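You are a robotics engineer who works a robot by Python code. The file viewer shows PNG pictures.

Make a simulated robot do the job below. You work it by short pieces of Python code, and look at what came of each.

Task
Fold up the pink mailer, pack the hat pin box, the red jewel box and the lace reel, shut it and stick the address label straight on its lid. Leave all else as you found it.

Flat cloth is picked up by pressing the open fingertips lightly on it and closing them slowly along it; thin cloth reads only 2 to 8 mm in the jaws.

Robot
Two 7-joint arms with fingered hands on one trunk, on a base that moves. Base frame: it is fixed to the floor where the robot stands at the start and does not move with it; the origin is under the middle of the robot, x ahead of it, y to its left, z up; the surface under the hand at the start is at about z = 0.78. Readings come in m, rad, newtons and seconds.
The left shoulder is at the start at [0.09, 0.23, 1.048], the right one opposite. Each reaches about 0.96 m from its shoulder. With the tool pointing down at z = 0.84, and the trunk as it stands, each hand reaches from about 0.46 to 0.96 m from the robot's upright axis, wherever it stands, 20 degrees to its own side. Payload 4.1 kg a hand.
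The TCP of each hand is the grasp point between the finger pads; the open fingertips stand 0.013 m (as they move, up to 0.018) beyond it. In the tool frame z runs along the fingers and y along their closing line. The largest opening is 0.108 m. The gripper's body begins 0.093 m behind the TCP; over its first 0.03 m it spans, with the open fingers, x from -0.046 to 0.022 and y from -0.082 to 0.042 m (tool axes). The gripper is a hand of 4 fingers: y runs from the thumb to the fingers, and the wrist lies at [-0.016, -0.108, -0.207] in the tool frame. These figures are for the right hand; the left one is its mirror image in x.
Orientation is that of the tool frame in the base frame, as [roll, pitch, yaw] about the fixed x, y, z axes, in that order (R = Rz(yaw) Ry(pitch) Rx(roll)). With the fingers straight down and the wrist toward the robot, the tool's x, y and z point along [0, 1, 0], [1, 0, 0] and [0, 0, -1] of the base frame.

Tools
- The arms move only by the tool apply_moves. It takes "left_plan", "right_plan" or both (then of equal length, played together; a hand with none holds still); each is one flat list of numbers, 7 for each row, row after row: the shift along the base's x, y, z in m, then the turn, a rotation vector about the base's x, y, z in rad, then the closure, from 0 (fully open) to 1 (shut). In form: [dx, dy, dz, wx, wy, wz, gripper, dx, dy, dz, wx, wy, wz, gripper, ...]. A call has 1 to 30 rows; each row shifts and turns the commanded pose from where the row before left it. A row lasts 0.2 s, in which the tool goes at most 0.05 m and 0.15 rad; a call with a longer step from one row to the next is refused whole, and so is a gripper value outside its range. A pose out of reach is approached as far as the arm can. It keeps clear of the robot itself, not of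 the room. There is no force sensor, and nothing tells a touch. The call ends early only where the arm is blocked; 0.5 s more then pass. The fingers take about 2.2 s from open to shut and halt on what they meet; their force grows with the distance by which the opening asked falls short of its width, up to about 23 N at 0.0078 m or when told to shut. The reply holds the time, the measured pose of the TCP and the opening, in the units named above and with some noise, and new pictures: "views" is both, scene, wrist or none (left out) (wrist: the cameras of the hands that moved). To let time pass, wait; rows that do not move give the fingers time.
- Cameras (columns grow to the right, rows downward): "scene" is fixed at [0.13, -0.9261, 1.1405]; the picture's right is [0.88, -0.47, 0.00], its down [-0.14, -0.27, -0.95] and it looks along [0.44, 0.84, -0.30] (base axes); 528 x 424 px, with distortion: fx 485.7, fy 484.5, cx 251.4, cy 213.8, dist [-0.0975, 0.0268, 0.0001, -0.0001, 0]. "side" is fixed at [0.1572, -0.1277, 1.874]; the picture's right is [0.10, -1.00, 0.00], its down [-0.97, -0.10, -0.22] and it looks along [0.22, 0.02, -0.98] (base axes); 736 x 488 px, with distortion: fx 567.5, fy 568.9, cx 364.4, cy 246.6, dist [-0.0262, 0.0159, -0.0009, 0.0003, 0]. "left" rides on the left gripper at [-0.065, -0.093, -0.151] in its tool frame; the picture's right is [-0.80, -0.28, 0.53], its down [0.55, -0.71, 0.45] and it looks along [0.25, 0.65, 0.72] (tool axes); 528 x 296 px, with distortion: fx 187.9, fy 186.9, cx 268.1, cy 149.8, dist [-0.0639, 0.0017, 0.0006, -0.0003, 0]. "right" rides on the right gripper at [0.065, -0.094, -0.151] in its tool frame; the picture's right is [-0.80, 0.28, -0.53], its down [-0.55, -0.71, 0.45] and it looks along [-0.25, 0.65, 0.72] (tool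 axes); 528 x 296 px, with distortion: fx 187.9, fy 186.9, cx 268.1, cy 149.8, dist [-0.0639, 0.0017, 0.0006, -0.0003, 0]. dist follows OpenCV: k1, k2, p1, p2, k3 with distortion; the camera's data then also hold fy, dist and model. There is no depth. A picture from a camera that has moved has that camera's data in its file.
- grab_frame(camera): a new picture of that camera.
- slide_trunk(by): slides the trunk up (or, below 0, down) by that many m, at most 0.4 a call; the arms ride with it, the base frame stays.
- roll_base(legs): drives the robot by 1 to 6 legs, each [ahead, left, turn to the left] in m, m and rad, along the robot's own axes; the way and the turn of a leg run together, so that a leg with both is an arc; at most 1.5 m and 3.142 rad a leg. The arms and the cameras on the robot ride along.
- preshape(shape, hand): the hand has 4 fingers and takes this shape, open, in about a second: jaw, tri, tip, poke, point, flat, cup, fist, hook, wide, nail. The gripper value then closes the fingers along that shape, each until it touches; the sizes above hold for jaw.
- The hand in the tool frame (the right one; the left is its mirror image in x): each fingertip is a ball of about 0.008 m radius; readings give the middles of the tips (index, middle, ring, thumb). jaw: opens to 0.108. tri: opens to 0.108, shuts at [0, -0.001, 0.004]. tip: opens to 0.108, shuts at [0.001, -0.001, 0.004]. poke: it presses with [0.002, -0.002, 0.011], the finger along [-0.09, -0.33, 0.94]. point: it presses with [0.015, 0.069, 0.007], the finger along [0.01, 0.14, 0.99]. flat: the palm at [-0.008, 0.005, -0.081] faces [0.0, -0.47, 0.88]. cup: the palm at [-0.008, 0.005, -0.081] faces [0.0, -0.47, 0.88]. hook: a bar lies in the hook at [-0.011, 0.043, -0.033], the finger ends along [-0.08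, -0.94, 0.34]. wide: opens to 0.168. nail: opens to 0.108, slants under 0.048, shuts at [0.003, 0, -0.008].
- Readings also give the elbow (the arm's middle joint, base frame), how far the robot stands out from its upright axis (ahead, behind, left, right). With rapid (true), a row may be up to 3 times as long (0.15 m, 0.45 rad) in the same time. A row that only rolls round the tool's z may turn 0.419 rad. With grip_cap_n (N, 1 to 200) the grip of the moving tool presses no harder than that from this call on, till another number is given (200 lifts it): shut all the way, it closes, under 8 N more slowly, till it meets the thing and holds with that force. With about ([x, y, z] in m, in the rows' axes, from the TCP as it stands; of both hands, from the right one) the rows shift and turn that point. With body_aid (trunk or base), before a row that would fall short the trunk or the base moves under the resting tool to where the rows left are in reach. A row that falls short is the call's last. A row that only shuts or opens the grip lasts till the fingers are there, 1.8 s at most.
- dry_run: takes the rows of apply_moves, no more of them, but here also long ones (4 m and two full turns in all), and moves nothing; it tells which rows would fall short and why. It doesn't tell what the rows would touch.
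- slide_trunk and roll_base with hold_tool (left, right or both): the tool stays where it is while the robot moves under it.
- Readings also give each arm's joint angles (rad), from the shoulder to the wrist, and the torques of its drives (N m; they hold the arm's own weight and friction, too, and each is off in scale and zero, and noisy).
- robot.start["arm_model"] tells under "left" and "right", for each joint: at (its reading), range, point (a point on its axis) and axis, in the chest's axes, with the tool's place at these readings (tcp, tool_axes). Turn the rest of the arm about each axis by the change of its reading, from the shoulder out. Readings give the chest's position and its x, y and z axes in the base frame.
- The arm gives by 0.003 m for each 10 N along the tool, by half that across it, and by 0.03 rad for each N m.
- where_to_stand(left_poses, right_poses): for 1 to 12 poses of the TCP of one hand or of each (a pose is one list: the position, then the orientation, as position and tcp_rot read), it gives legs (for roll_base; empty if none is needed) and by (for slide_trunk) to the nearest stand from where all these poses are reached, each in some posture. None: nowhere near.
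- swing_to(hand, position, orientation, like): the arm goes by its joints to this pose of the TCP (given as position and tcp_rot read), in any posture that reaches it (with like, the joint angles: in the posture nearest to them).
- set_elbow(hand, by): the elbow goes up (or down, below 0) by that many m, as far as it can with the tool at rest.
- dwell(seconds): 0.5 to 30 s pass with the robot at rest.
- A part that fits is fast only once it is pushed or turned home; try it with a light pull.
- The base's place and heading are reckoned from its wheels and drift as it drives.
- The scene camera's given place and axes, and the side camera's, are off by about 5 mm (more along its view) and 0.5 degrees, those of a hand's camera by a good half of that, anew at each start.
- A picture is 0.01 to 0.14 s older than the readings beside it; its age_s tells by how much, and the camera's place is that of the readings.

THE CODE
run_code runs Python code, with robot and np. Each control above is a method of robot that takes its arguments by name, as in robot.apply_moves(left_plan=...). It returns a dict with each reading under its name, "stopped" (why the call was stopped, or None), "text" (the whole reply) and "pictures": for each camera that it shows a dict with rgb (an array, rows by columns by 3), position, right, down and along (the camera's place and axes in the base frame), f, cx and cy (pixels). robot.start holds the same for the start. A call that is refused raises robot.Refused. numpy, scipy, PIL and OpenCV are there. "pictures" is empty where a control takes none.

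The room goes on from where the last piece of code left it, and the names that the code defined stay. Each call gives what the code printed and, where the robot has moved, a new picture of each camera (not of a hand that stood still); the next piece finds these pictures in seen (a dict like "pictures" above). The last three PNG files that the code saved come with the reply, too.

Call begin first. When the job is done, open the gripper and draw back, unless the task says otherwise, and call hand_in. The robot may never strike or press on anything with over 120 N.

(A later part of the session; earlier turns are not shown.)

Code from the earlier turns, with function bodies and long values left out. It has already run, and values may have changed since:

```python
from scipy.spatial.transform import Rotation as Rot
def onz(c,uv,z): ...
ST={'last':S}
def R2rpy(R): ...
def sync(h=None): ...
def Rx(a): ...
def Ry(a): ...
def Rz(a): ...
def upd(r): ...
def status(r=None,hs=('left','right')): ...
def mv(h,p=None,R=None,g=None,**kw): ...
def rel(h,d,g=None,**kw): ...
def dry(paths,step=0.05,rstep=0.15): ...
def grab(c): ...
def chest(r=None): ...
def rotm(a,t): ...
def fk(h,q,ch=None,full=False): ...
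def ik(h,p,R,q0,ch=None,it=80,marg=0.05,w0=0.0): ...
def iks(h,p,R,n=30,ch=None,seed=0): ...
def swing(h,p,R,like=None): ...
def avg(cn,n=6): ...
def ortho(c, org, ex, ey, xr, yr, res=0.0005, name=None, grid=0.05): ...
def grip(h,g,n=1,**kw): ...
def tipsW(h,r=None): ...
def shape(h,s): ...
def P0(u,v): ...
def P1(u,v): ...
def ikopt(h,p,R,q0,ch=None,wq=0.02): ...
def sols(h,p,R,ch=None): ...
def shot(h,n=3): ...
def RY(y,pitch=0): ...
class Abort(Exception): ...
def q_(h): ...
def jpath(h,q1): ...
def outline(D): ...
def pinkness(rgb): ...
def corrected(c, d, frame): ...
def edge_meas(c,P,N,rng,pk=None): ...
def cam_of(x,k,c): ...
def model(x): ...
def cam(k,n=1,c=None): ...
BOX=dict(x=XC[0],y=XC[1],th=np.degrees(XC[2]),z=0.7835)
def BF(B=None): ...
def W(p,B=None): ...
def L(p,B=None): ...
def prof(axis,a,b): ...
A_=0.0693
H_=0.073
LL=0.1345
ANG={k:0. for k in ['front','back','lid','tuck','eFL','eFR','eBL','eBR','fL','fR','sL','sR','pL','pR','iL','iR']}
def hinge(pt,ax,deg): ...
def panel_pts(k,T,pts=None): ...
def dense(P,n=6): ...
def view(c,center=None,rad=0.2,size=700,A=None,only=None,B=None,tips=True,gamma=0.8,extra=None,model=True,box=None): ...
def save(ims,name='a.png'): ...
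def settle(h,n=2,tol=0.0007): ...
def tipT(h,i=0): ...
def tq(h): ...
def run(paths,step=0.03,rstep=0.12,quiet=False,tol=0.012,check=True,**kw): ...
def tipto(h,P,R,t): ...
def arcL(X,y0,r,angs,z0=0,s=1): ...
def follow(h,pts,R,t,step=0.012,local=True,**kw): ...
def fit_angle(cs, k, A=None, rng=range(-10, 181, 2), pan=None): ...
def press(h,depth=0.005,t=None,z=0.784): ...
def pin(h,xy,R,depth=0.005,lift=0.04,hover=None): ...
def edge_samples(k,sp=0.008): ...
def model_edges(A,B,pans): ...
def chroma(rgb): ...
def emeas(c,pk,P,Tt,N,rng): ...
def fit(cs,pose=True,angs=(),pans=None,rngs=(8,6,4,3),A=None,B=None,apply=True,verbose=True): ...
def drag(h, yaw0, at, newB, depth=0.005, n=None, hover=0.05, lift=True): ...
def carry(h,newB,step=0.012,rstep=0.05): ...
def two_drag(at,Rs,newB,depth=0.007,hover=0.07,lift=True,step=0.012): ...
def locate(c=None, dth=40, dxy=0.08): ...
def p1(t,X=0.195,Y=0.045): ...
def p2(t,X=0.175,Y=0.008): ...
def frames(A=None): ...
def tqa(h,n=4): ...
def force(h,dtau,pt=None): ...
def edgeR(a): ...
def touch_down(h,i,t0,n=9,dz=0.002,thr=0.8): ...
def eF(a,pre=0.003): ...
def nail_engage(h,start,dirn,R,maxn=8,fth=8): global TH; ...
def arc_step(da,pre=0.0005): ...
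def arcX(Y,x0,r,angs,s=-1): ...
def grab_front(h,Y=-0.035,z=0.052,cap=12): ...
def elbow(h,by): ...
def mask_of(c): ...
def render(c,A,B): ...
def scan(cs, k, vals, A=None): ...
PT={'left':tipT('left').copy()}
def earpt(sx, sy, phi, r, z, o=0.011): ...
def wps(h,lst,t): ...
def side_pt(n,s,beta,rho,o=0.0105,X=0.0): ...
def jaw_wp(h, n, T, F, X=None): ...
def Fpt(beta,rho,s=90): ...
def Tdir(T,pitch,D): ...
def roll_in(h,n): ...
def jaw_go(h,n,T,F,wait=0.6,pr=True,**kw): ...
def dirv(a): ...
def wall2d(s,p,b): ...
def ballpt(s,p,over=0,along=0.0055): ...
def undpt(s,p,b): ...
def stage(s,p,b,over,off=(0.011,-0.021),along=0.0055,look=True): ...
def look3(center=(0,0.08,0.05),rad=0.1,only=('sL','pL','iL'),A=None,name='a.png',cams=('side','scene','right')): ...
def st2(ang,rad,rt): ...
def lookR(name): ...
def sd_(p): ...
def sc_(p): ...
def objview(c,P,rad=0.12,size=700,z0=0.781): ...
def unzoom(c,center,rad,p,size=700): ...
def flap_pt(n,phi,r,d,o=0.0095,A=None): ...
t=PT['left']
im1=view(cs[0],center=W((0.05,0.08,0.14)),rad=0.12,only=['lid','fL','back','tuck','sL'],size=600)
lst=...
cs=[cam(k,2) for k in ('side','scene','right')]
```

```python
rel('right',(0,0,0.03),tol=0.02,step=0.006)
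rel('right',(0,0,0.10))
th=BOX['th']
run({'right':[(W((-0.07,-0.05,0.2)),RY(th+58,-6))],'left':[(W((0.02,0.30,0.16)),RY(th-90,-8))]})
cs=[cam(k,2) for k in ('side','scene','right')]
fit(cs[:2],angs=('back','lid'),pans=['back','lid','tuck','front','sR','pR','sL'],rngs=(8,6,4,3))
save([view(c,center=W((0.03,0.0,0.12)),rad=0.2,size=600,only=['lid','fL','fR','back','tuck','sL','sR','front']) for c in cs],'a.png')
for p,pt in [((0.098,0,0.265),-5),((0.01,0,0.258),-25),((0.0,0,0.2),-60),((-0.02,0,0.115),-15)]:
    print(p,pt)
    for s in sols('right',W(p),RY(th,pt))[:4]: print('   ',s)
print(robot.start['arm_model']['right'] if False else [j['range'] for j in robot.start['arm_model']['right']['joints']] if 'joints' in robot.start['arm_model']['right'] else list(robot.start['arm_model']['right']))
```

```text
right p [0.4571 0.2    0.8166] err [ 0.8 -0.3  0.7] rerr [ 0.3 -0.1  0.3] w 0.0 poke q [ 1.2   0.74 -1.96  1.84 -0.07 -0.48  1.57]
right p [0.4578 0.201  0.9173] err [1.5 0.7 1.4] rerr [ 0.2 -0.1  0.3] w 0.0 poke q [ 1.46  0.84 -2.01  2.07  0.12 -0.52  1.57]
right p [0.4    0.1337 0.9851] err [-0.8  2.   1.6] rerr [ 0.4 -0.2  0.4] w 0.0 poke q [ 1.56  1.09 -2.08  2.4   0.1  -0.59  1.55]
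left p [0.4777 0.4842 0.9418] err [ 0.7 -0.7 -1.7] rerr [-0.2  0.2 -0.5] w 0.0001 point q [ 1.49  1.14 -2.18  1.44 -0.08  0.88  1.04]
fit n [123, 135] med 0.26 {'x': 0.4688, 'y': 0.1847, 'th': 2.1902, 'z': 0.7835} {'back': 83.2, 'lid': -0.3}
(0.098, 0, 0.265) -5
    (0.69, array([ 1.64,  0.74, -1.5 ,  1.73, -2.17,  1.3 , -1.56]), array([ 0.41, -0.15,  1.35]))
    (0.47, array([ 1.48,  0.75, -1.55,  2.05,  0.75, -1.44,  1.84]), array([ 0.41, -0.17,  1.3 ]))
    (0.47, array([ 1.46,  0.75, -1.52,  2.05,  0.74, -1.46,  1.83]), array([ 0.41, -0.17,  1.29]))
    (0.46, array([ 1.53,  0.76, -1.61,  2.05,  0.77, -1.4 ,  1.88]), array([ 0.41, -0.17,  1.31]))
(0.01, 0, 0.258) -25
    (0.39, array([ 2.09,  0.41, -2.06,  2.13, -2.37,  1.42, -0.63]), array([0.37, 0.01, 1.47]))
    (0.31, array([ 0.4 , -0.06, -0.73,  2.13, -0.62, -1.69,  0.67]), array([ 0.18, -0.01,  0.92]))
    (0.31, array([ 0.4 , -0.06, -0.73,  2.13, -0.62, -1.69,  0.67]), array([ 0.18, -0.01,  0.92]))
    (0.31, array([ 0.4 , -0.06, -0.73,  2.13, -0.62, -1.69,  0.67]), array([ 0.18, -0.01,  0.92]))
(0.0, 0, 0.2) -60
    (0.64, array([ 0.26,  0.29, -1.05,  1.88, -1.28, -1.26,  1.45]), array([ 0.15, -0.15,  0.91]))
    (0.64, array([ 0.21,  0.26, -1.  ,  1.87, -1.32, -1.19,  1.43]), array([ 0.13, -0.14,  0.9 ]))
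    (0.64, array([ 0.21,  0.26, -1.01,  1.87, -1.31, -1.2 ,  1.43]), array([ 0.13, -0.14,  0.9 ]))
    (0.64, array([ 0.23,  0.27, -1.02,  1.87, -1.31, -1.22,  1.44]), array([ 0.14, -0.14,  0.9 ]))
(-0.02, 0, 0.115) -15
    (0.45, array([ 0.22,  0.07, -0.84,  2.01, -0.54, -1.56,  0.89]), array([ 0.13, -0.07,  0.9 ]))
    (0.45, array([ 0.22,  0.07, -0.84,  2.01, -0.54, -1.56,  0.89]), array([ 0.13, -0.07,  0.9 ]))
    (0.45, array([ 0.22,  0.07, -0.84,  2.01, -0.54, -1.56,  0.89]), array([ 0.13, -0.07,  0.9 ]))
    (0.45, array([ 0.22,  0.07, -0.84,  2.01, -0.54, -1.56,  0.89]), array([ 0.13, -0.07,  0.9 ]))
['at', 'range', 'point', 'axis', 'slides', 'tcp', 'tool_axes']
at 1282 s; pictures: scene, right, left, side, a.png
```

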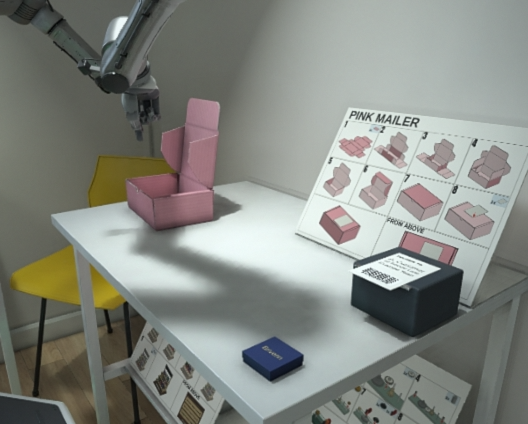

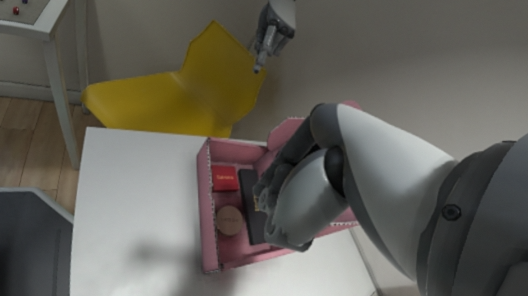

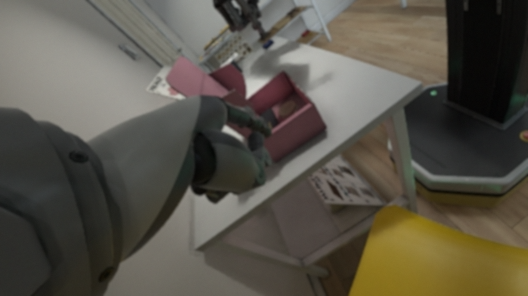

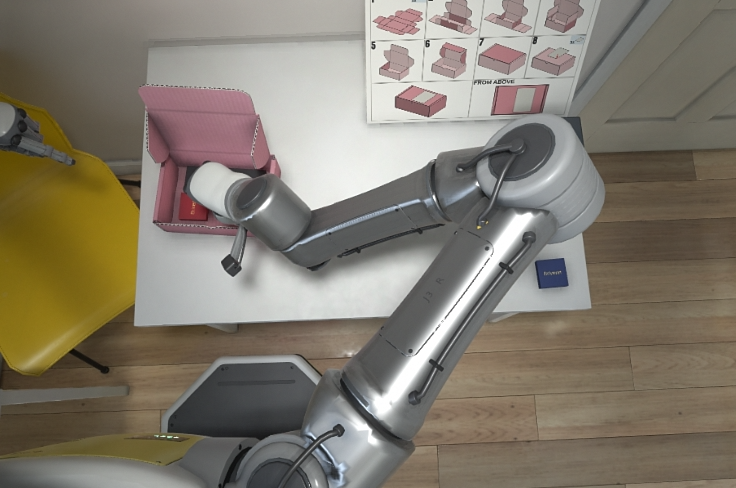

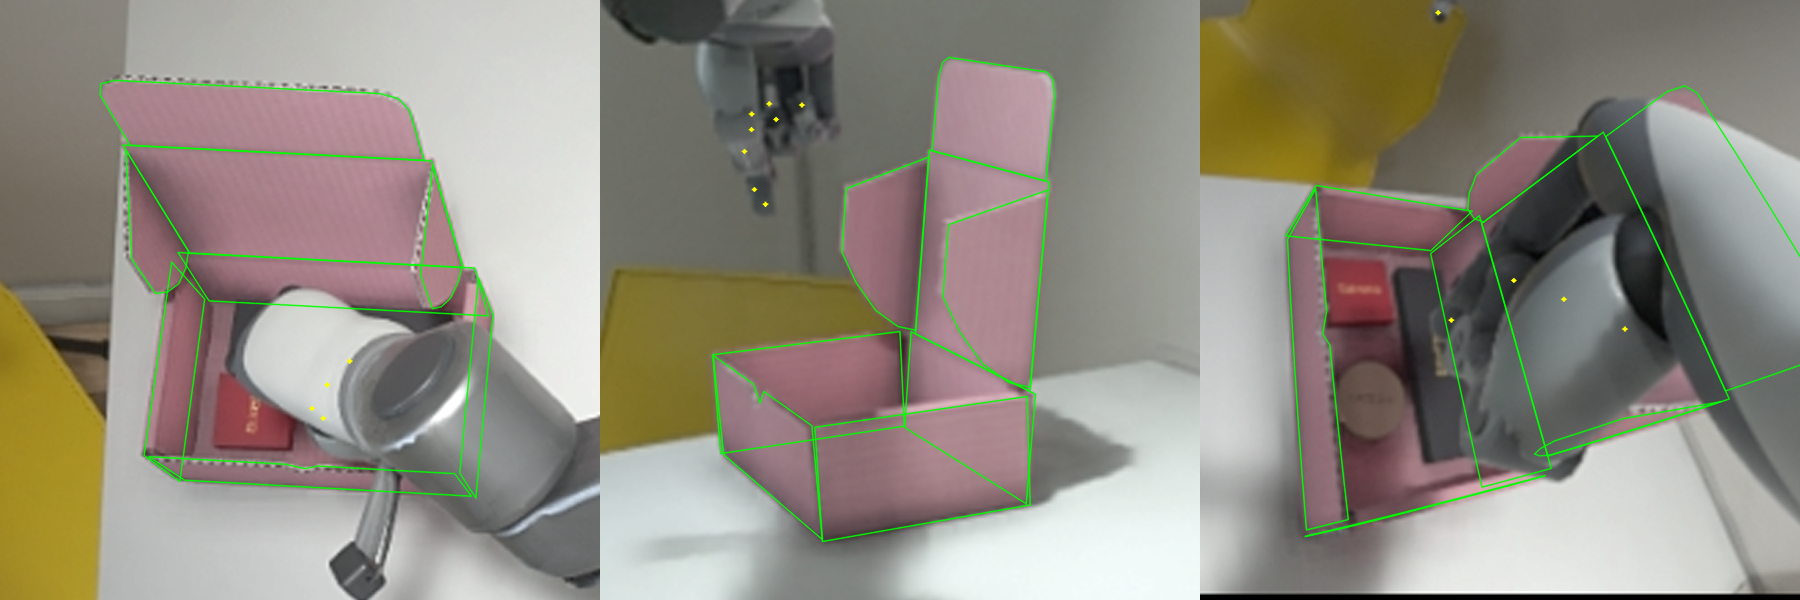

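```python
th=BOX['th']
def chest_at(x,y,hd,z): return (np.array([x,y,z]),Rz(np.degrees(hd)))
seqR=[((0.098,0,0.30),-10),((0.098,0,0.265),-10),((0.02,0,0.258),-20),((0.0,0,0.235),-45),((0.02,0,0.205),-68),((0.07,0,0.23),-10),((-0.026,0,0.108),-10),((-0.035,0,0.088),6)]
def Rx(a): return Rot.from_euler('x',a,degrees=True).as_matrix()
def Rstop(lean=22,yaw=-90,pitch=-5): return Rz(BOX['th'])@Rot.from_euler('y',lean,degrees=True).as_matrix()@RY(yaw,pitch)
print(Rstop().round(2))
pL=W((0.09,0,0.04))
import time; t0=time.time()
for x,y,hd,z in [(-0.077,0.141,0.13,1.265),(-0.077,0.141,0.13,1.15),(-0.17,0.141,0.13,1.265),(-0.17,0.141,0.0,1.15),(-0.15,0.2,-0.1,1.2),(-0.12,0.25,-0.2,1.2),(-0.12,0.25,-0.2,1.1),(-0.17,0.2,-0.1,1.3)]:
    ch=chest_at(x,y,hd,z); out=[]
    for seed in ([1.5,0.75,-1.5,2.0,0.75,-1.4,1.8],[0.4,0.2,-0.8,2.0,-0.6,-1.5,0.8]):
        q=np.array(seed); ms=[]
        for p,pt in seqR:
            q,e,mg=ikopt('right',W(p),RY(th,pt),q,ch); ms.append(mg if e<1e-3 else -1)
        out.append(np.round(ms,2))
    q,e,mg=ikopt('left',pL,Rstop(),q_('left'),ch)
    print((x,y,hd,z),out[0],out[1],'L',round(mg,2) if e<1e-3 else -1,q.round(1))
print(time.time()-t0)
```

```text
[[ 0.93  0.07 -0.37]
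 [ 0.04 -0.99 -0.1 ]
 [-0.37  0.08 -0.92]]
(-0.077, 0.141, 0.13, 1.265) [ 0.41  0.43  0.18  0.   -1.    0.38  0.32  0.37] [0.12 0.18 0.25 0.44 0.71 0.21 0.39 0.2 ] L -1 [ 1.3  0.1 -2.6  0.3  0.4  1.3  1.5]
(-0.077, 0.141, 0.13, 1.15) [ 0.41  0.4   0.11  0.03 -1.    0.31  0.13  0.21] [0.   0.02 0.04 0.29 0.51 0.02 0.14 0.  ] L 0.68 [ 1.4  0.4 -1.9  0.7 -0.3  1.2  1.8]
(-0.17, 0.141, 0.13, 1.265) [0.7  0.72 0.44 0.35 0.68 0.37 0.47 0.44] [0.46 0.67 0.44 0.35 0.68 0.37 0.47 0.44] L -1 [ 1.4  0.2 -2.6  0.6  0.5  1.2  1.5]
(-0.17, 0.141, 0.0, 1.15) [0.69 0.71 0.48 0.35 0.52 0.53 0.48 0.58] [0.48 0.69 0.48 0.35 0.52 0.53 0.48 0.58] L -1 [ 1.5  0.3 -2.6  0.4  0.5  1.4  1.6]
(-0.15, 0.2, -0.1, 1.2) [0.74 0.76 0.43 0.39 0.69 0.57 0.48 0.57] [0.48 0.66 0.43 0.39 0.69 0.57 0.48 0.57] L 0.0 [ 1.3  0.3 -2.6  0.3  0.5  1.4  1.6]
(-0.12, 0.25, -0.2, 1.2) [0.69 0.69 0.36 0.41 0.7  0.61 0.42 0.49] [0.53 0.67 0.36 0.41 0.7  0.61 0.42 0.49] L 0.7 [ 1.3  0.6 -1.9  0.8 -0.2  1.   1.8]
(-0.12, 0.25, -0.2, 1.1) [0.69 0.71 0.34 0.3  0.53 0.59 0.3  0.4 ] [0.65 0.7  0.34 0.3  0.53 0.59 0.3  0.4 ] L 0.7 [ 1.4  0.7 -1.9  1.  -0.2  1.   1.9]
(-0.17, 0.2, -0.1, 1.3) [0.88 0.9  0.6  0.56 0.68 0.65 0.67 0.69] [0.56 0.66 0.56 0.6  0.7  0.65 0.66 0.69] L -1 [ 1.3  0.3 -2.6  0.5  0.5  1.1  1.5]
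9.841532468795776
at 1282 s; pictures: none, as the robot has not moved
```

```python
pL=W((0.086,0.03,0.045))
for x,y,hd,z in [(-0.15,0.141,-0.2,1.25),(-0.16,0.141,-0.3,1.25),(-0.15,0.2,-0.2,1.25),(-0.15,0.2,-0.3,1.28),(-0.13,0.23,-0.25,1.27),(-0.17,0.18,-0.2,1.27)]:
    ch=chest_at(x,y,hd,z); out=[]
    for seed in ([1.5,0.75,-1.5,2.0,0.75,-1.4,1.8],):
        q=np.array(seed); ms=[]; qs=[]
        for p,pt in seqR:
            q,e,mg=ikopt('right',W(p),RY(th,pt),q,ch); ms.append(mg if e<1e-3 else -1); qs.append(q.round(1))
        out.append(np.round(ms,2))
    q,e,mg=ikopt('left',pL,Rstop(15,-84,-8),q_('left'),ch)
    print((x,y,hd,z),out[0],'L',round(mg,2) if e<1e-3 else -1,q.round(1))
print(np.array(qs))
c=cam('side')
print('chair foot',onz(c,(105,370),0.0),'seat corner',onz(c,(25,372),0.45),'table leg',onz(c,(225,330),0.0))
print('base corners',[onz(c,u,0.2).round(2) for u in [(215,358),(300,356),(160,415)]])
```

```text
(-0.15, 0.141, -0.2, 1.25) [0.71 0.69 0.65 0.38 0.58 0.6  0.64 0.65] L 0.7 [ 1.2  0.8 -1.9  0.9 -0.2  0.9  1.6]
(-0.16, 0.141, -0.3, 1.25) [0.56 0.54 0.63 0.47 0.48 0.54 0.55 0.53] L 0.7 [ 1.1  0.9 -1.9  1.  -0.1  0.9  1.5]
(-0.15, 0.2, -0.2, 1.25) [0.84 0.82 0.56 0.52 0.7  0.62 0.65 0.7 ] L 0.7 [ 1.2  0.7 -1.9  0.9 -0.2  0.8  1.6]
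(-0.15, 0.2, -0.3, 1.28) [0.69 0.67 0.67 0.56 0.61 0.64 0.66 0.64] L 0.7 [ 1.1  0.8 -1.9  1.  -0.1  0.8  1.5]
(-0.13, 0.23, -0.25, 1.27) [0.81 0.83 0.52 0.6  0.7  0.66 0.63 0.7 ] L 0.7 [ 1.2  0.8 -1.9  1.  -0.2  0.7  1.6]
(-0.17, 0.18, -0.2, 1.27) [0.76 0.74 0.67 0.52 0.65 0.65 0.66 0.69] L 0.65 [ 1.2  0.6 -1.9  0.7 -0.1  1.   1.6]
[[ 1.7  0.4 -1.6  1.5  0.8 -1.1  1.6]
 [ 1.6  0.3 -1.6  1.5  0.8 -1.1  1.6]
 [ 1.5  0.4 -1.6  1.8  0.4 -1.3  1.8]
 [ 1.2  0.4 -1.7  1.8 -0.3 -1.5  1.9]
 [ 0.9  0.2 -1.5  1.4 -1.  -1.3  2. ]
 [ 1.2  0.3 -1.2  1.5  0.4 -1.3  1.3]
 [ 1.1  0.3 -1.5  1.7  0.2 -1.4  1.6]
 [ 1.2  0.3 -1.5  1.6  0.6 -1.3  1.5]]
chair foot [[0.0869 0.7087 0.    ]] seat corner [[0.0788 0.7073 0.45  ]] table leg [[0.253 0.337 0.   ]]
base corners [array([[0.16, 0.31, 0.2 ]]), array([[0.19, 0.06, 0.2 ]]), array([[-0.01,  0.44,  0.2 ]])]
at 1282 s; pictures: none, as the robot has not moved
```

```python
r=robot.roll_base(legs=[[-0.064,0.058,0.0],[0,0,-0.35]],hold_tool='both'); upd(r); sync()
print(r['text'][:400]); status()
print(ST['last']['robot x, y, heading'])
cs=[cam(k,2) for k in ('side','scene','right','left')]
pans=['back','lid','tuck','front','sR','pR','sL','fL','fR']
fit(cs[:2],angs=('back','lid'),pans=pans,rngs=(6,4,3),apply=True)
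fit(cs[2:3],angs=(),pans=pans,rngs=(6,4,3),apply=False)
save([view(c,center=W((0.03,0.0,0.12)),rad=0.22,size=600,only=['lid','fL','fR','back','tuck','sL','sR','front']) for c in cs[:3]],'a.png')
```

```text
time: 1287.4
left_position: [0.4789, 0.4827, 0.9421]
left_tcp_rot: [3.003, 0.002, 0.03]
left_grip_width: 0.0001
left_shape: point
left_fingertips: [[-0.015, 0.0673, -0.0004], [0.0109, -0.0082, -0.0608], [0.027, -0.0102, -0.0682], [-0.0101, 0.0337, -0.0305]]
left_joint angles: [1.391, 1.461, -2.194, 1.508, -0.019, 0.822, 1.005]
left_joint torques: [20.12, 9.15, 3.09, -0.14, 0.9, 0.73, -0.06]
left_e
left p [0.4789 0.4827 0.9421] err [0. 0. 0.] rerr [0. 0. 0.] w 0.0001 point q [ 1.39  1.46 -2.19  1.51 -0.02  0.82  1.  ]
right p [0.3996 0.1313 0.9829] err [0. 0. 0.] rerr [0. 0. 0.] w 0.0 poke q [ 1.72  0.7  -2.09  1.95  0.34 -0.17  1.39]
[-0.1525, 0.1886, -0.223]
fit n [151, 165] med 0.22 {'x': 0.4687, 'y': 0.1843, 'th': 2.2341, 'z': 0.7835} {'back': 83.4, 'lid': -0.7}
fit n [135] med 0.20 {'x': 0.4667, 'y': 0.1826, 'th': 1.8852, 'z': 0.7835} {}
at 1287 s; pictures: scene, side, a.png
```

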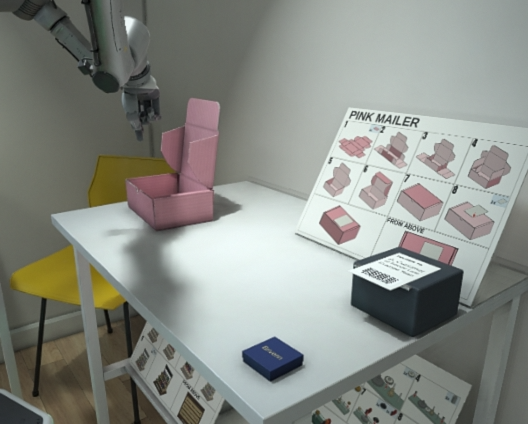

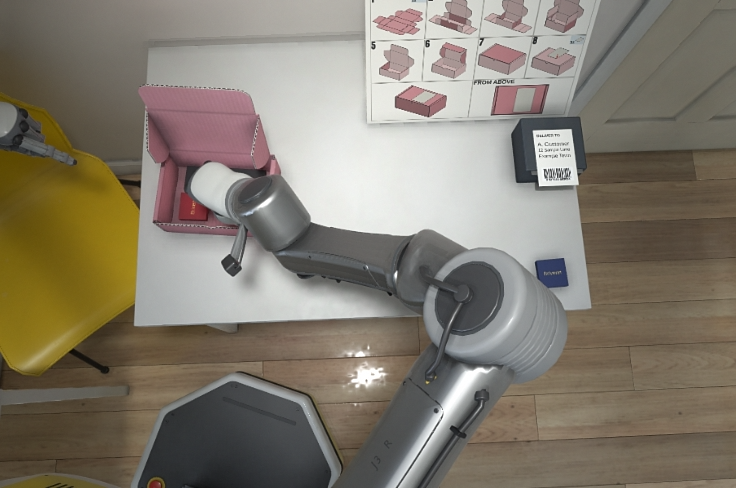

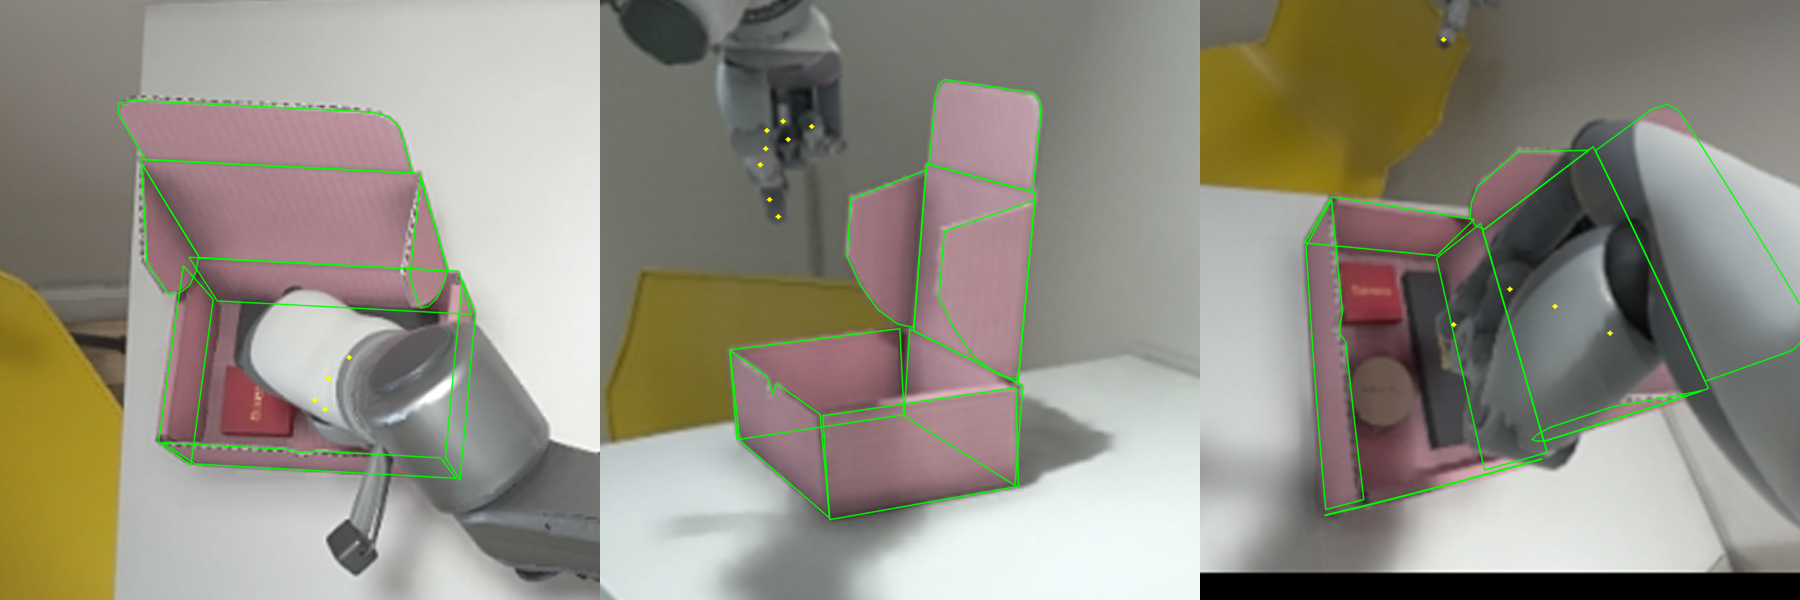

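```python
def tuck_pt(al,tau,r,o=0.0018,Y=0.0,back=89):
    return panel_pts('tuck',frames({'back':back,'lid':180-back-al,'tuck':tau}),[(A_+H_+LL+r,Y,-o)])[0]
th=BOX['th']
run({'right':[(W((-0.05,-0.01,0.31)),RY(th+30,-8)),(W((0.0,0.005,0.32)),RY(th,-8))]})
shape('right','jaw')
grip('right',0.6,3,grip_cap_n=12)
al0=180-ANG['back']-ANG['lid']; p0=tuck_pt(al0,ANG['tuck'],0.055,Y=0.005,back=ANG['back']); print(al0,p0)
mv('right',W(p0+[0,0,0.045]),RY(th,-8)); settle('right')
cs=[cam(k,2) for k in ('side','scene','right')]
save([view(c,center=W((0.08,0.0,0.25)),rad=0.14,size=600,only=['lid','fL','fR','back','tuck']) for c in cs[:3]],'a.png')
print(L(tipsW('right')))
```

```text
right p [0.4697 0.1884 1.1049] err [ 1.2 -0.9  1.4] rerr [-0.1 -0.  -0. ] w 0.0 poke q [ 2.03  0.46 -1.92  1.96  0.9  -1.    2.02]
97.29956307590695 [0.1043 0.005  0.2601]
right p [0.5733 0.1935 1.0915] err [0.5 0.1 2.9] rerr [-0.2  0.2  0. ] w 0.0429 jaw q [ 1.96  0.34 -1.95  1.57  1.03 -0.83  1.78]
[[ 0.1335  0.0128  0.3051]
 [ 0.1331 -0.0052  0.3057]
 [ 0.1339 -0.0236  0.3085]
 [ 0.0736  0.0027  0.2981]]
at 1297 s; pictures: scene, right, side, a.png
```

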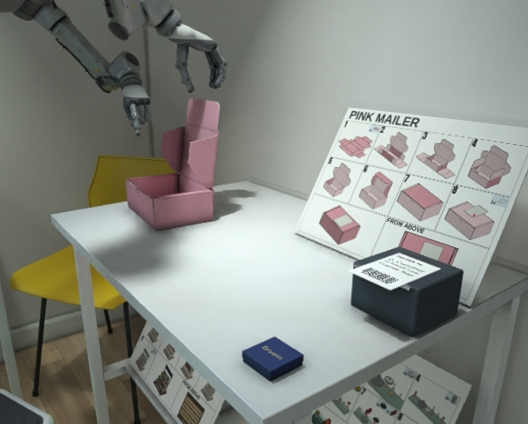

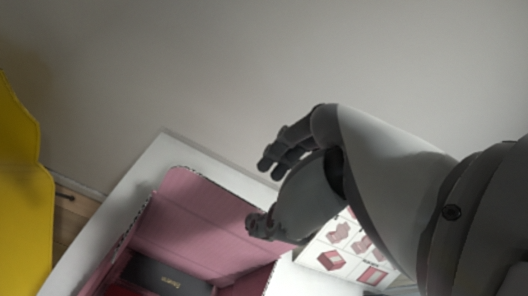

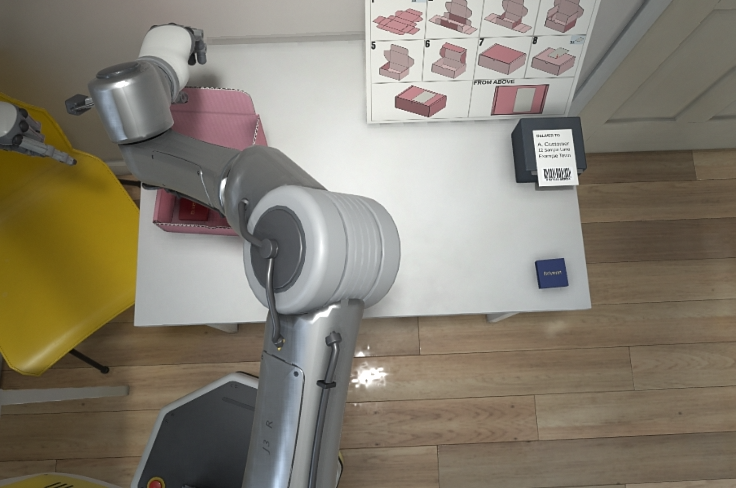

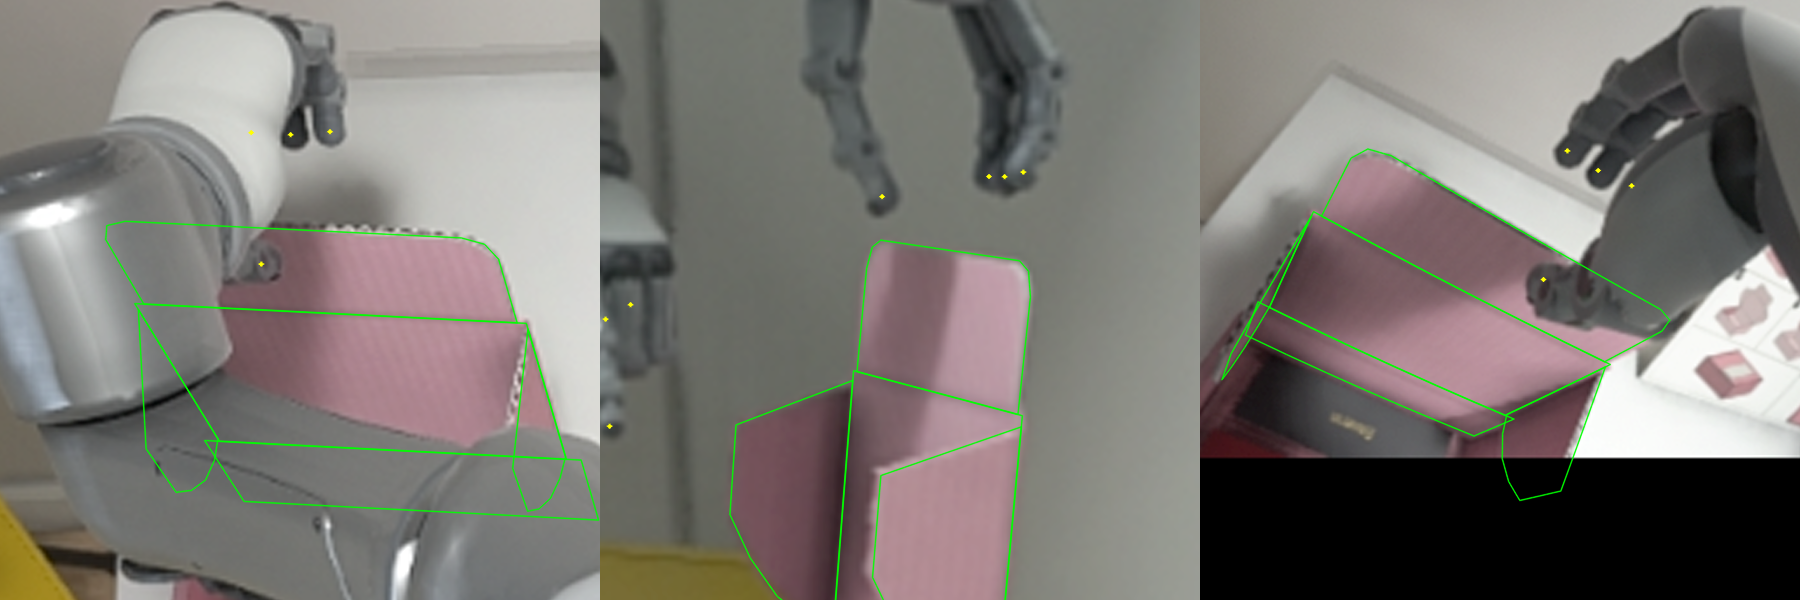

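```python
th=BOX['th']
p0=tuck_pt(al0,ANG['tuck'],0.058,Y=0.005,back=ANG['back'])
mv('right',W(p0),RY(th,-6),step=0.012); settle('right')
grip('right',1.0,1,grip_cap_n=12); upd(robot.dwell(seconds=0.6)); status(hs=['right'])
print(L(tipsW('right')))
path=[(W(tuck_pt(a,ta,0.058,Y=0.005,back=b)),RY(th,pt)) for a,ta,pt,b in [(94,5,-10,85),(91,12,-16,87),(88,22,-24,88)]]
print([L(p).round(3) for p,_ in path])
run({'right':path},step=0.008,rstep=0.06)
cs=[cam(k,2) for k in ('side','scene','right')]
pans=['back','lid','tuck','front','sR','pR','sL','fL','fR']
fit([cs[1],cs[2]],angs=('back','lid','tuck'),A={'back':88,'lid':4,'tuck':20},pans=pans,rngs=(8,6,4,3))
save([view(c,center=W((0.05,0.0,0.17)),rad=0.2,size=600,only=pans) for c in cs[:3]],'a.png')
print(L(tipsW('right')))
```

```text
right p [0.5707 0.1916 1.046 ] err [-2.5 -1.8 -0.6] rerr [-0.2 -0.1  0. ] w 0.0429 jaw q [ 1.89  0.3  -1.97  1.54  0.98 -0.82  1.8 ]
right p [0.5741 0.193  1.0471] err [ 0.9 -0.4  0.5] rerr [0.2 0.  0.1] w 0.0001 jaw q [ 1.9   0.3  -1.98  1.53  0.99 -0.8   1.8 ]
[[ 0.1091  0.0132  0.2595]
 [ 0.1094 -0.0053  0.2599]
 [ 0.1098 -0.023   0.2643]
 [ 0.0959  0.0069  0.2591]]
[array([0.086, 0.005, 0.265]), array([0.066, 0.005, 0.265]), array([0.045, 0.005, 0.261])]
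right p [0.5133 0.1907 1.0458] err [-0.4 -0.4  1.2] rerr [ 0.  -0.   0.2] w 0.001 jaw q [ 1.84  0.37 -2.01  1.86  0.41 -1.15  2.25]
fit n [152, 72] med 0.14 {'x': 0.4694, 'y': 0.186, 'th': 1.63, 'z': 0.7835} {'back': 89.2, 'lid': 8.8, 'tuck': 6.1}
[[ 0.0485  0.0122  0.2594]
 [ 0.0492 -0.0067  0.2611]
 [ 0.0487 -0.0244  0.2641]
 [ 0.0362  0.0057  0.255 ]]
at 1305 s; pictures: scene, right, side, a.png
```

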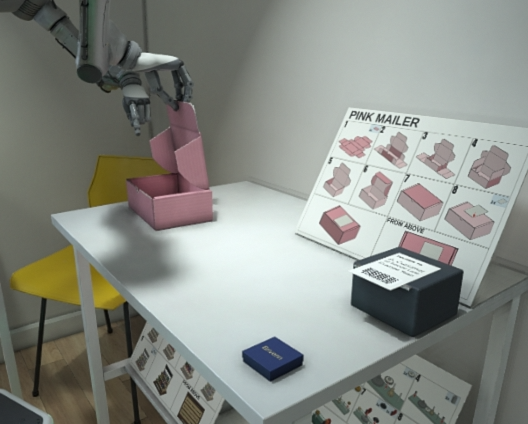

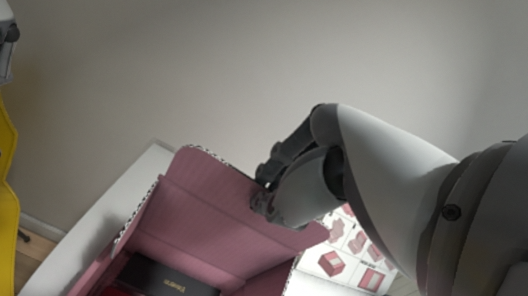

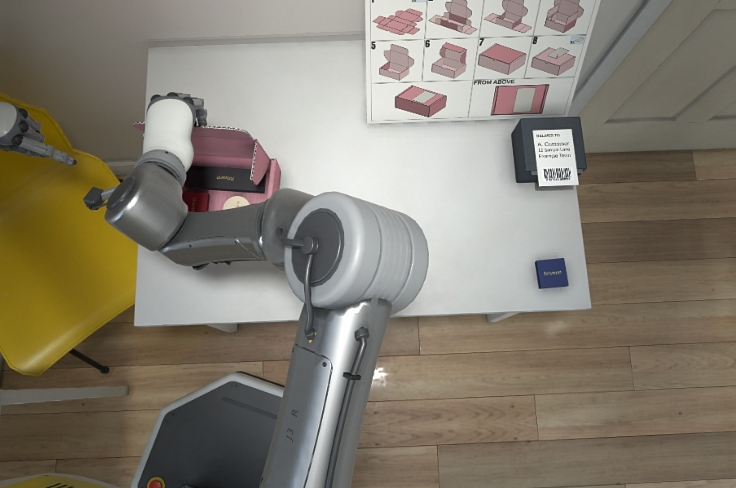

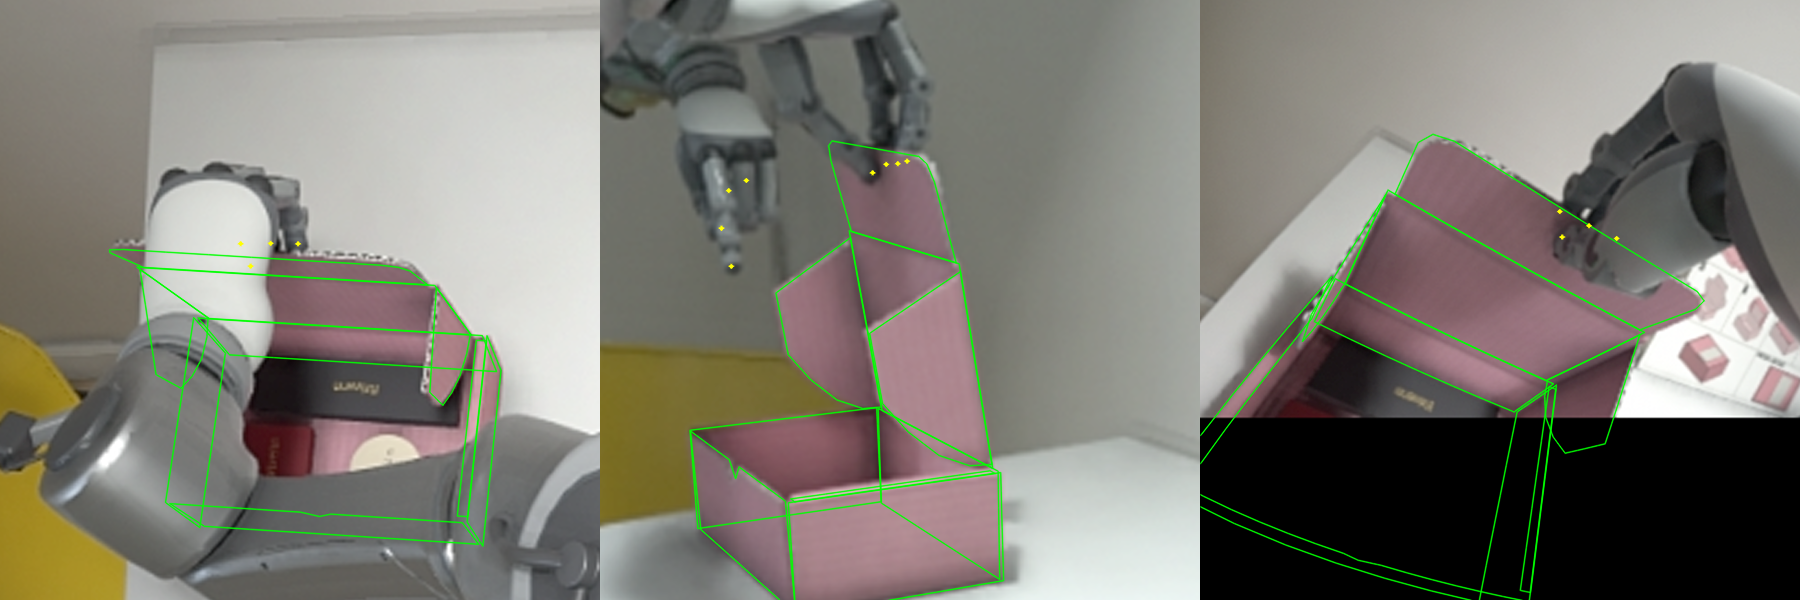

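```python
th=BOX['th']
full=[(W(tuck_pt(a,ta,0.058,Y=0.004,back=89.5)),RY(th,pt)) for a,ta,pt in [(85,35,-32),(85,48,-42),(86,65,-54),(87,80,-64),(88,94,-72)]]
print([L(p).round(3) for p,_ in full])
dry({'right':full})
run({'right':full[:2]},step=0.006,rstep=0.06)
cs=[cam(k,2) for k in ('side','scene','right')]
fit([cs[0],cs[1]],angs=('back','lid','tuck'),A={'back':89,'lid':7,'tuck':42},pans=pans,rngs=(8,6,4,3))
save([view(c,center=W((0.05,0.0,0.17)),rad=0.2,size=600,only=pans) for c in cs[:3]],'a.png')
print(L(tipsW('right')))
```

```text
[array([0.022, 0.004, 0.253]), array([0.013, 0.004, 0.243]), array([0.007, 0.004, 0.23 ]), array([0.006, 0.004, 0.216]), array([0.007, 0.004, 0.203])]
every row is in reach
right fingertips at the last pose, as now bent (base frame): [[0.482, 0.198, 0.988], [0.481, 0.18, 0.989], [0.479, 0.162, 0.99], [0.477, 0.191, 0.975]]
right p [0.4828 0.1892 1.0331] err [ 0.6 -1.1  6.3] rerr [-0.3 -0.2  0.4] w 0.0019 jaw q [ 1.73  0.29 -2.12  1.92  0.06 -1.54  2.43]
fit n [123, 149] med 0.17 {'x': 0.4693, 'y': 0.1853, 'th': 1.4874, 'z': 0.7835} {'back': 89.5, 'lid': 13.8, 'tuck': 21.4}
[[ 0.019   0.0111  0.2488]
 [ 0.0197 -0.0063  0.2508]
 [ 0.0184 -0.0235  0.2528]
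 [ 0.0078  0.0037  0.2406]]
at 1307 s; pictures: scene, right, side, a.png
```

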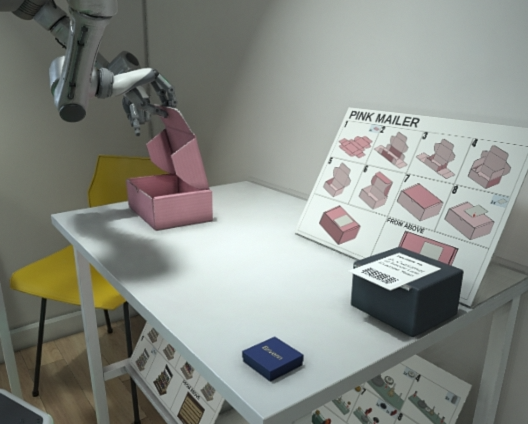

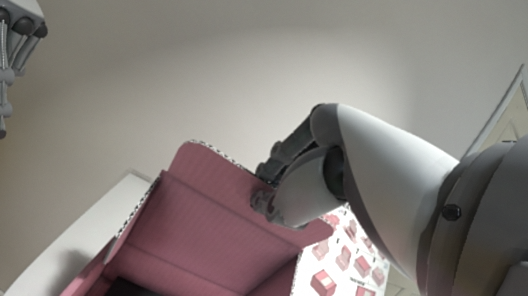

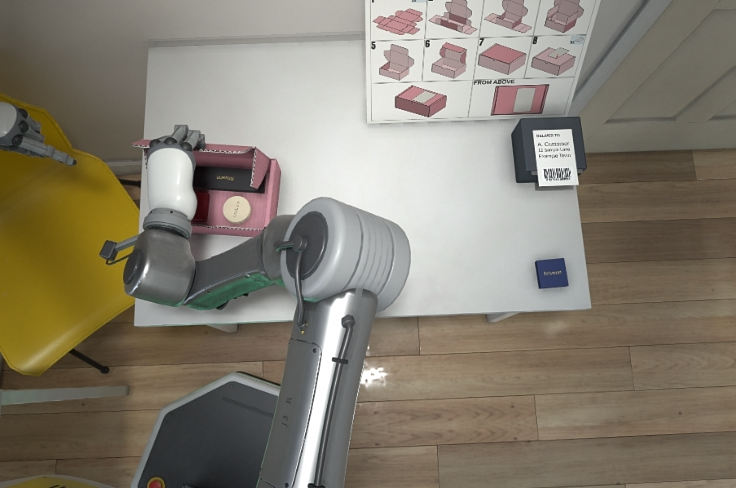

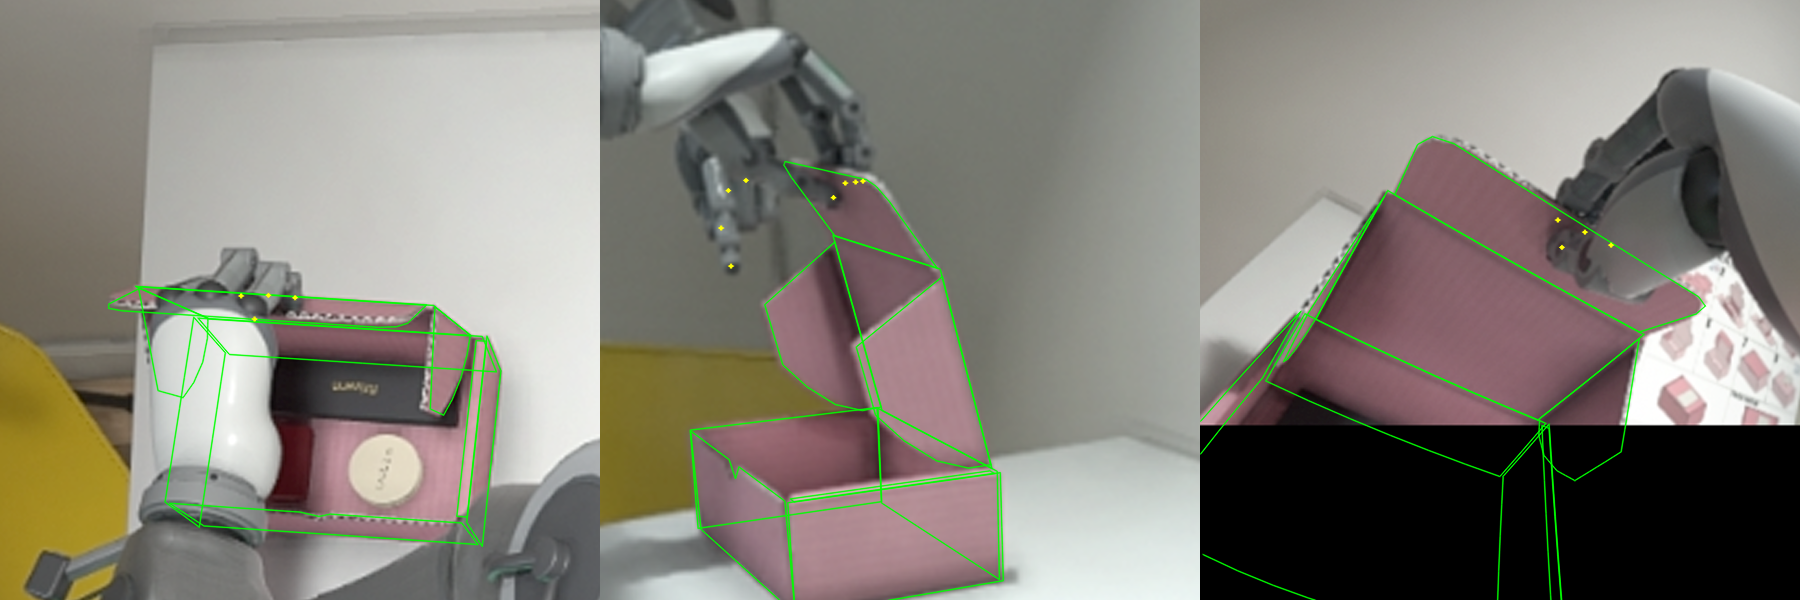

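```python
run({'right':full[2:4]},step=0.005,rstep=0.05,tol=0.014)
cs=[cam(k,2) for k in ('side','scene','right')]
fit([cs[0],cs[1]],angs=('back','lid','tuck'),A={'back':89,'lid':6,'tuck':72},pans=pans,rngs=(10,8,6,4,3))
save([view(c,center=W((0.03,0.0,0.15)),rad=0.2,size=600,only=pans) for c in cs[:3]],'a.png')
print(L(tipsW('right')))
```

```text
right p [0.4747 0.1894 1.0027] err [-0.1 -0.7  3. ] rerr [-0.  -0.4  0.4] w 0.0009 jaw q [ 1.42  0.21 -2.14  1.68 -0.41 -1.8   2.36]
fit n [182, 170] med 0.21 {'x': 0.4691, 'y': 0.185, 'th': 1.507, 'z': 0.7835} {'back': 85.0, 'lid': 13.5, 'tuck': 68.4}
[[ 0.0111  0.0118  0.2206]
 [ 0.0099 -0.0055  0.2213]
 [ 0.0075 -0.0226  0.2208]
 [ 0.0034  0.0053  0.2079]]
at 1309 s; pictures: scene, right, side, a.png
```

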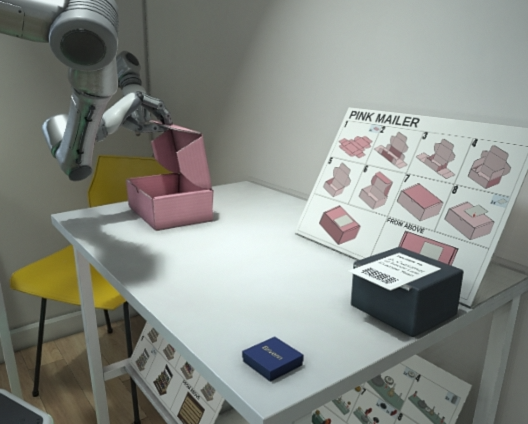

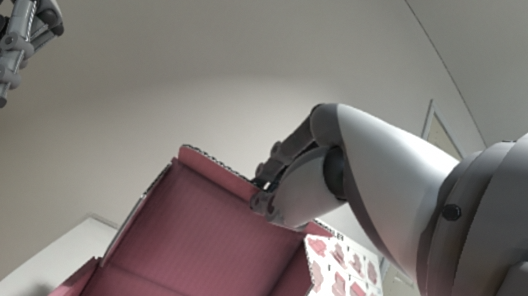

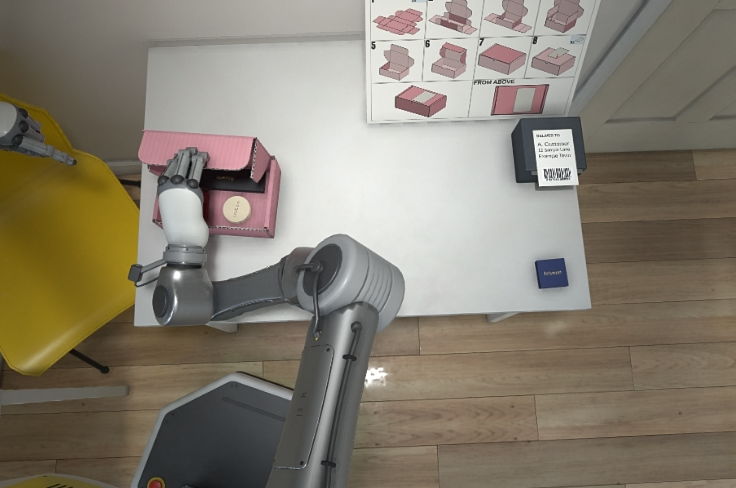

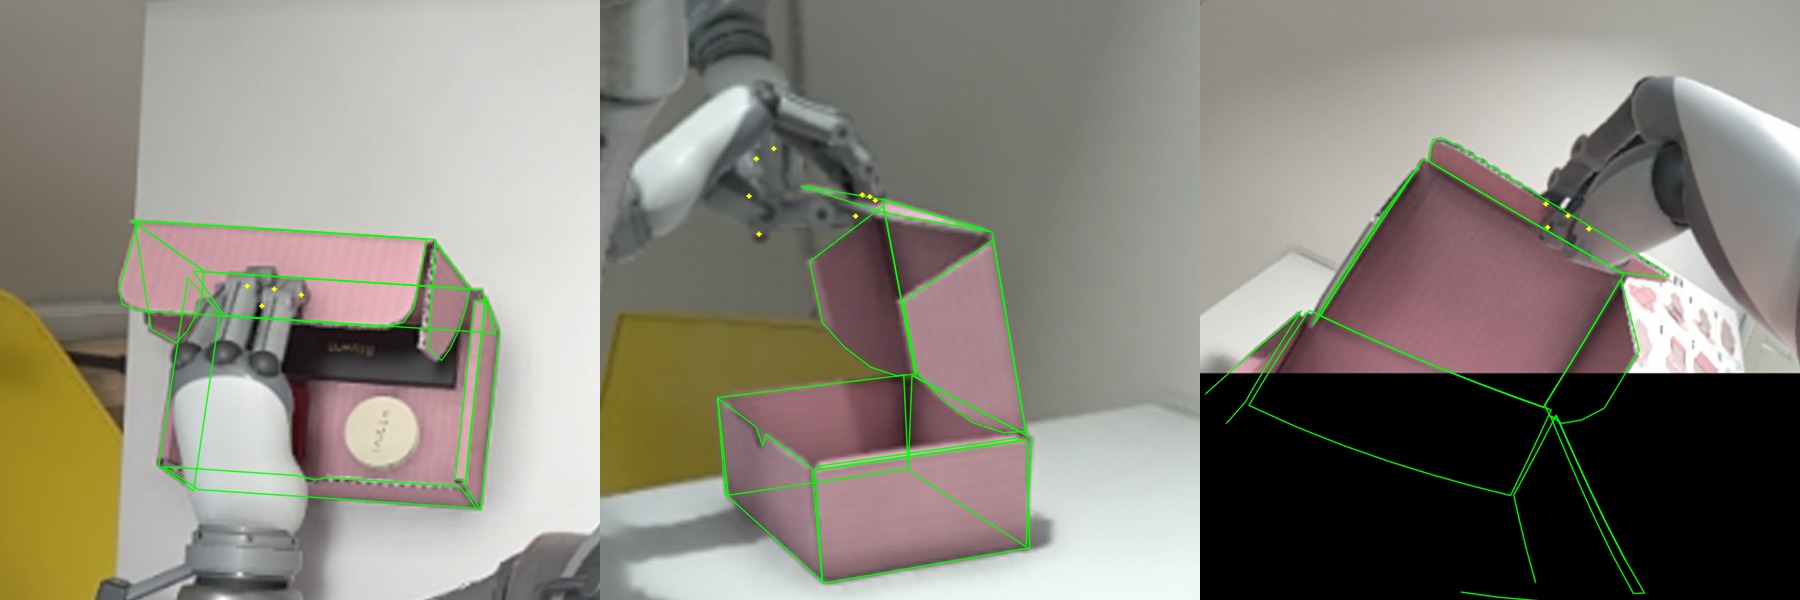

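```python
th=BOX['th']
p2=[(W(tuck_pt(a,ta,0.058,Y=0.004,back=88)),RY(th,pt)) for a,ta,pt in [(88,94,-70),(89,106,-75)]]
print([L(p).round(3) for p,_ in p2])
run({'right':p2},step=0.005,rstep=0.05,tol=0.014)
cs=[cam(k,2) for k in ('side','scene','right')]
fit([cs[0],cs[1]],angs=('back','lid','tuck'),A={'back':85,'lid':9,'tuck':95},pans=pans,rngs=(10,8,6,4,3))
save([view(c,center=W((0.03,0.0,0.15)),rad=0.2,size=600,only=pans) for c in cs[:3]],'a.png')
print(L(tipsW('right')))
```

```text
[array([0.009, 0.004, 0.203]), array([0.014, 0.004, 0.192])]
right p [0.4809 0.1899 0.9798] err [-1.6  0.6  4.1] rerr [ 0.1 -0.9  0.2] w 0.0006 jaw q [ 1.22  0.16 -2.07  1.4  -0.71 -1.79  2.33]
fit n [190, 187] med 0.17 {'x': 0.4708, 'y': 0.1855, 'th': 1.1345, 'z': 0.7835} {'back': 84.0, 'lid': 11.9, 'tuck': 98.4}
[[ 0.0152  0.0118  0.1988]
 [ 0.0149 -0.0058  0.2005]
 [ 0.0117 -0.0226  0.1981]
 [ 0.0113  0.0047  0.1843]]
at 1311 s; pictures: scene, right, side, a.png
```

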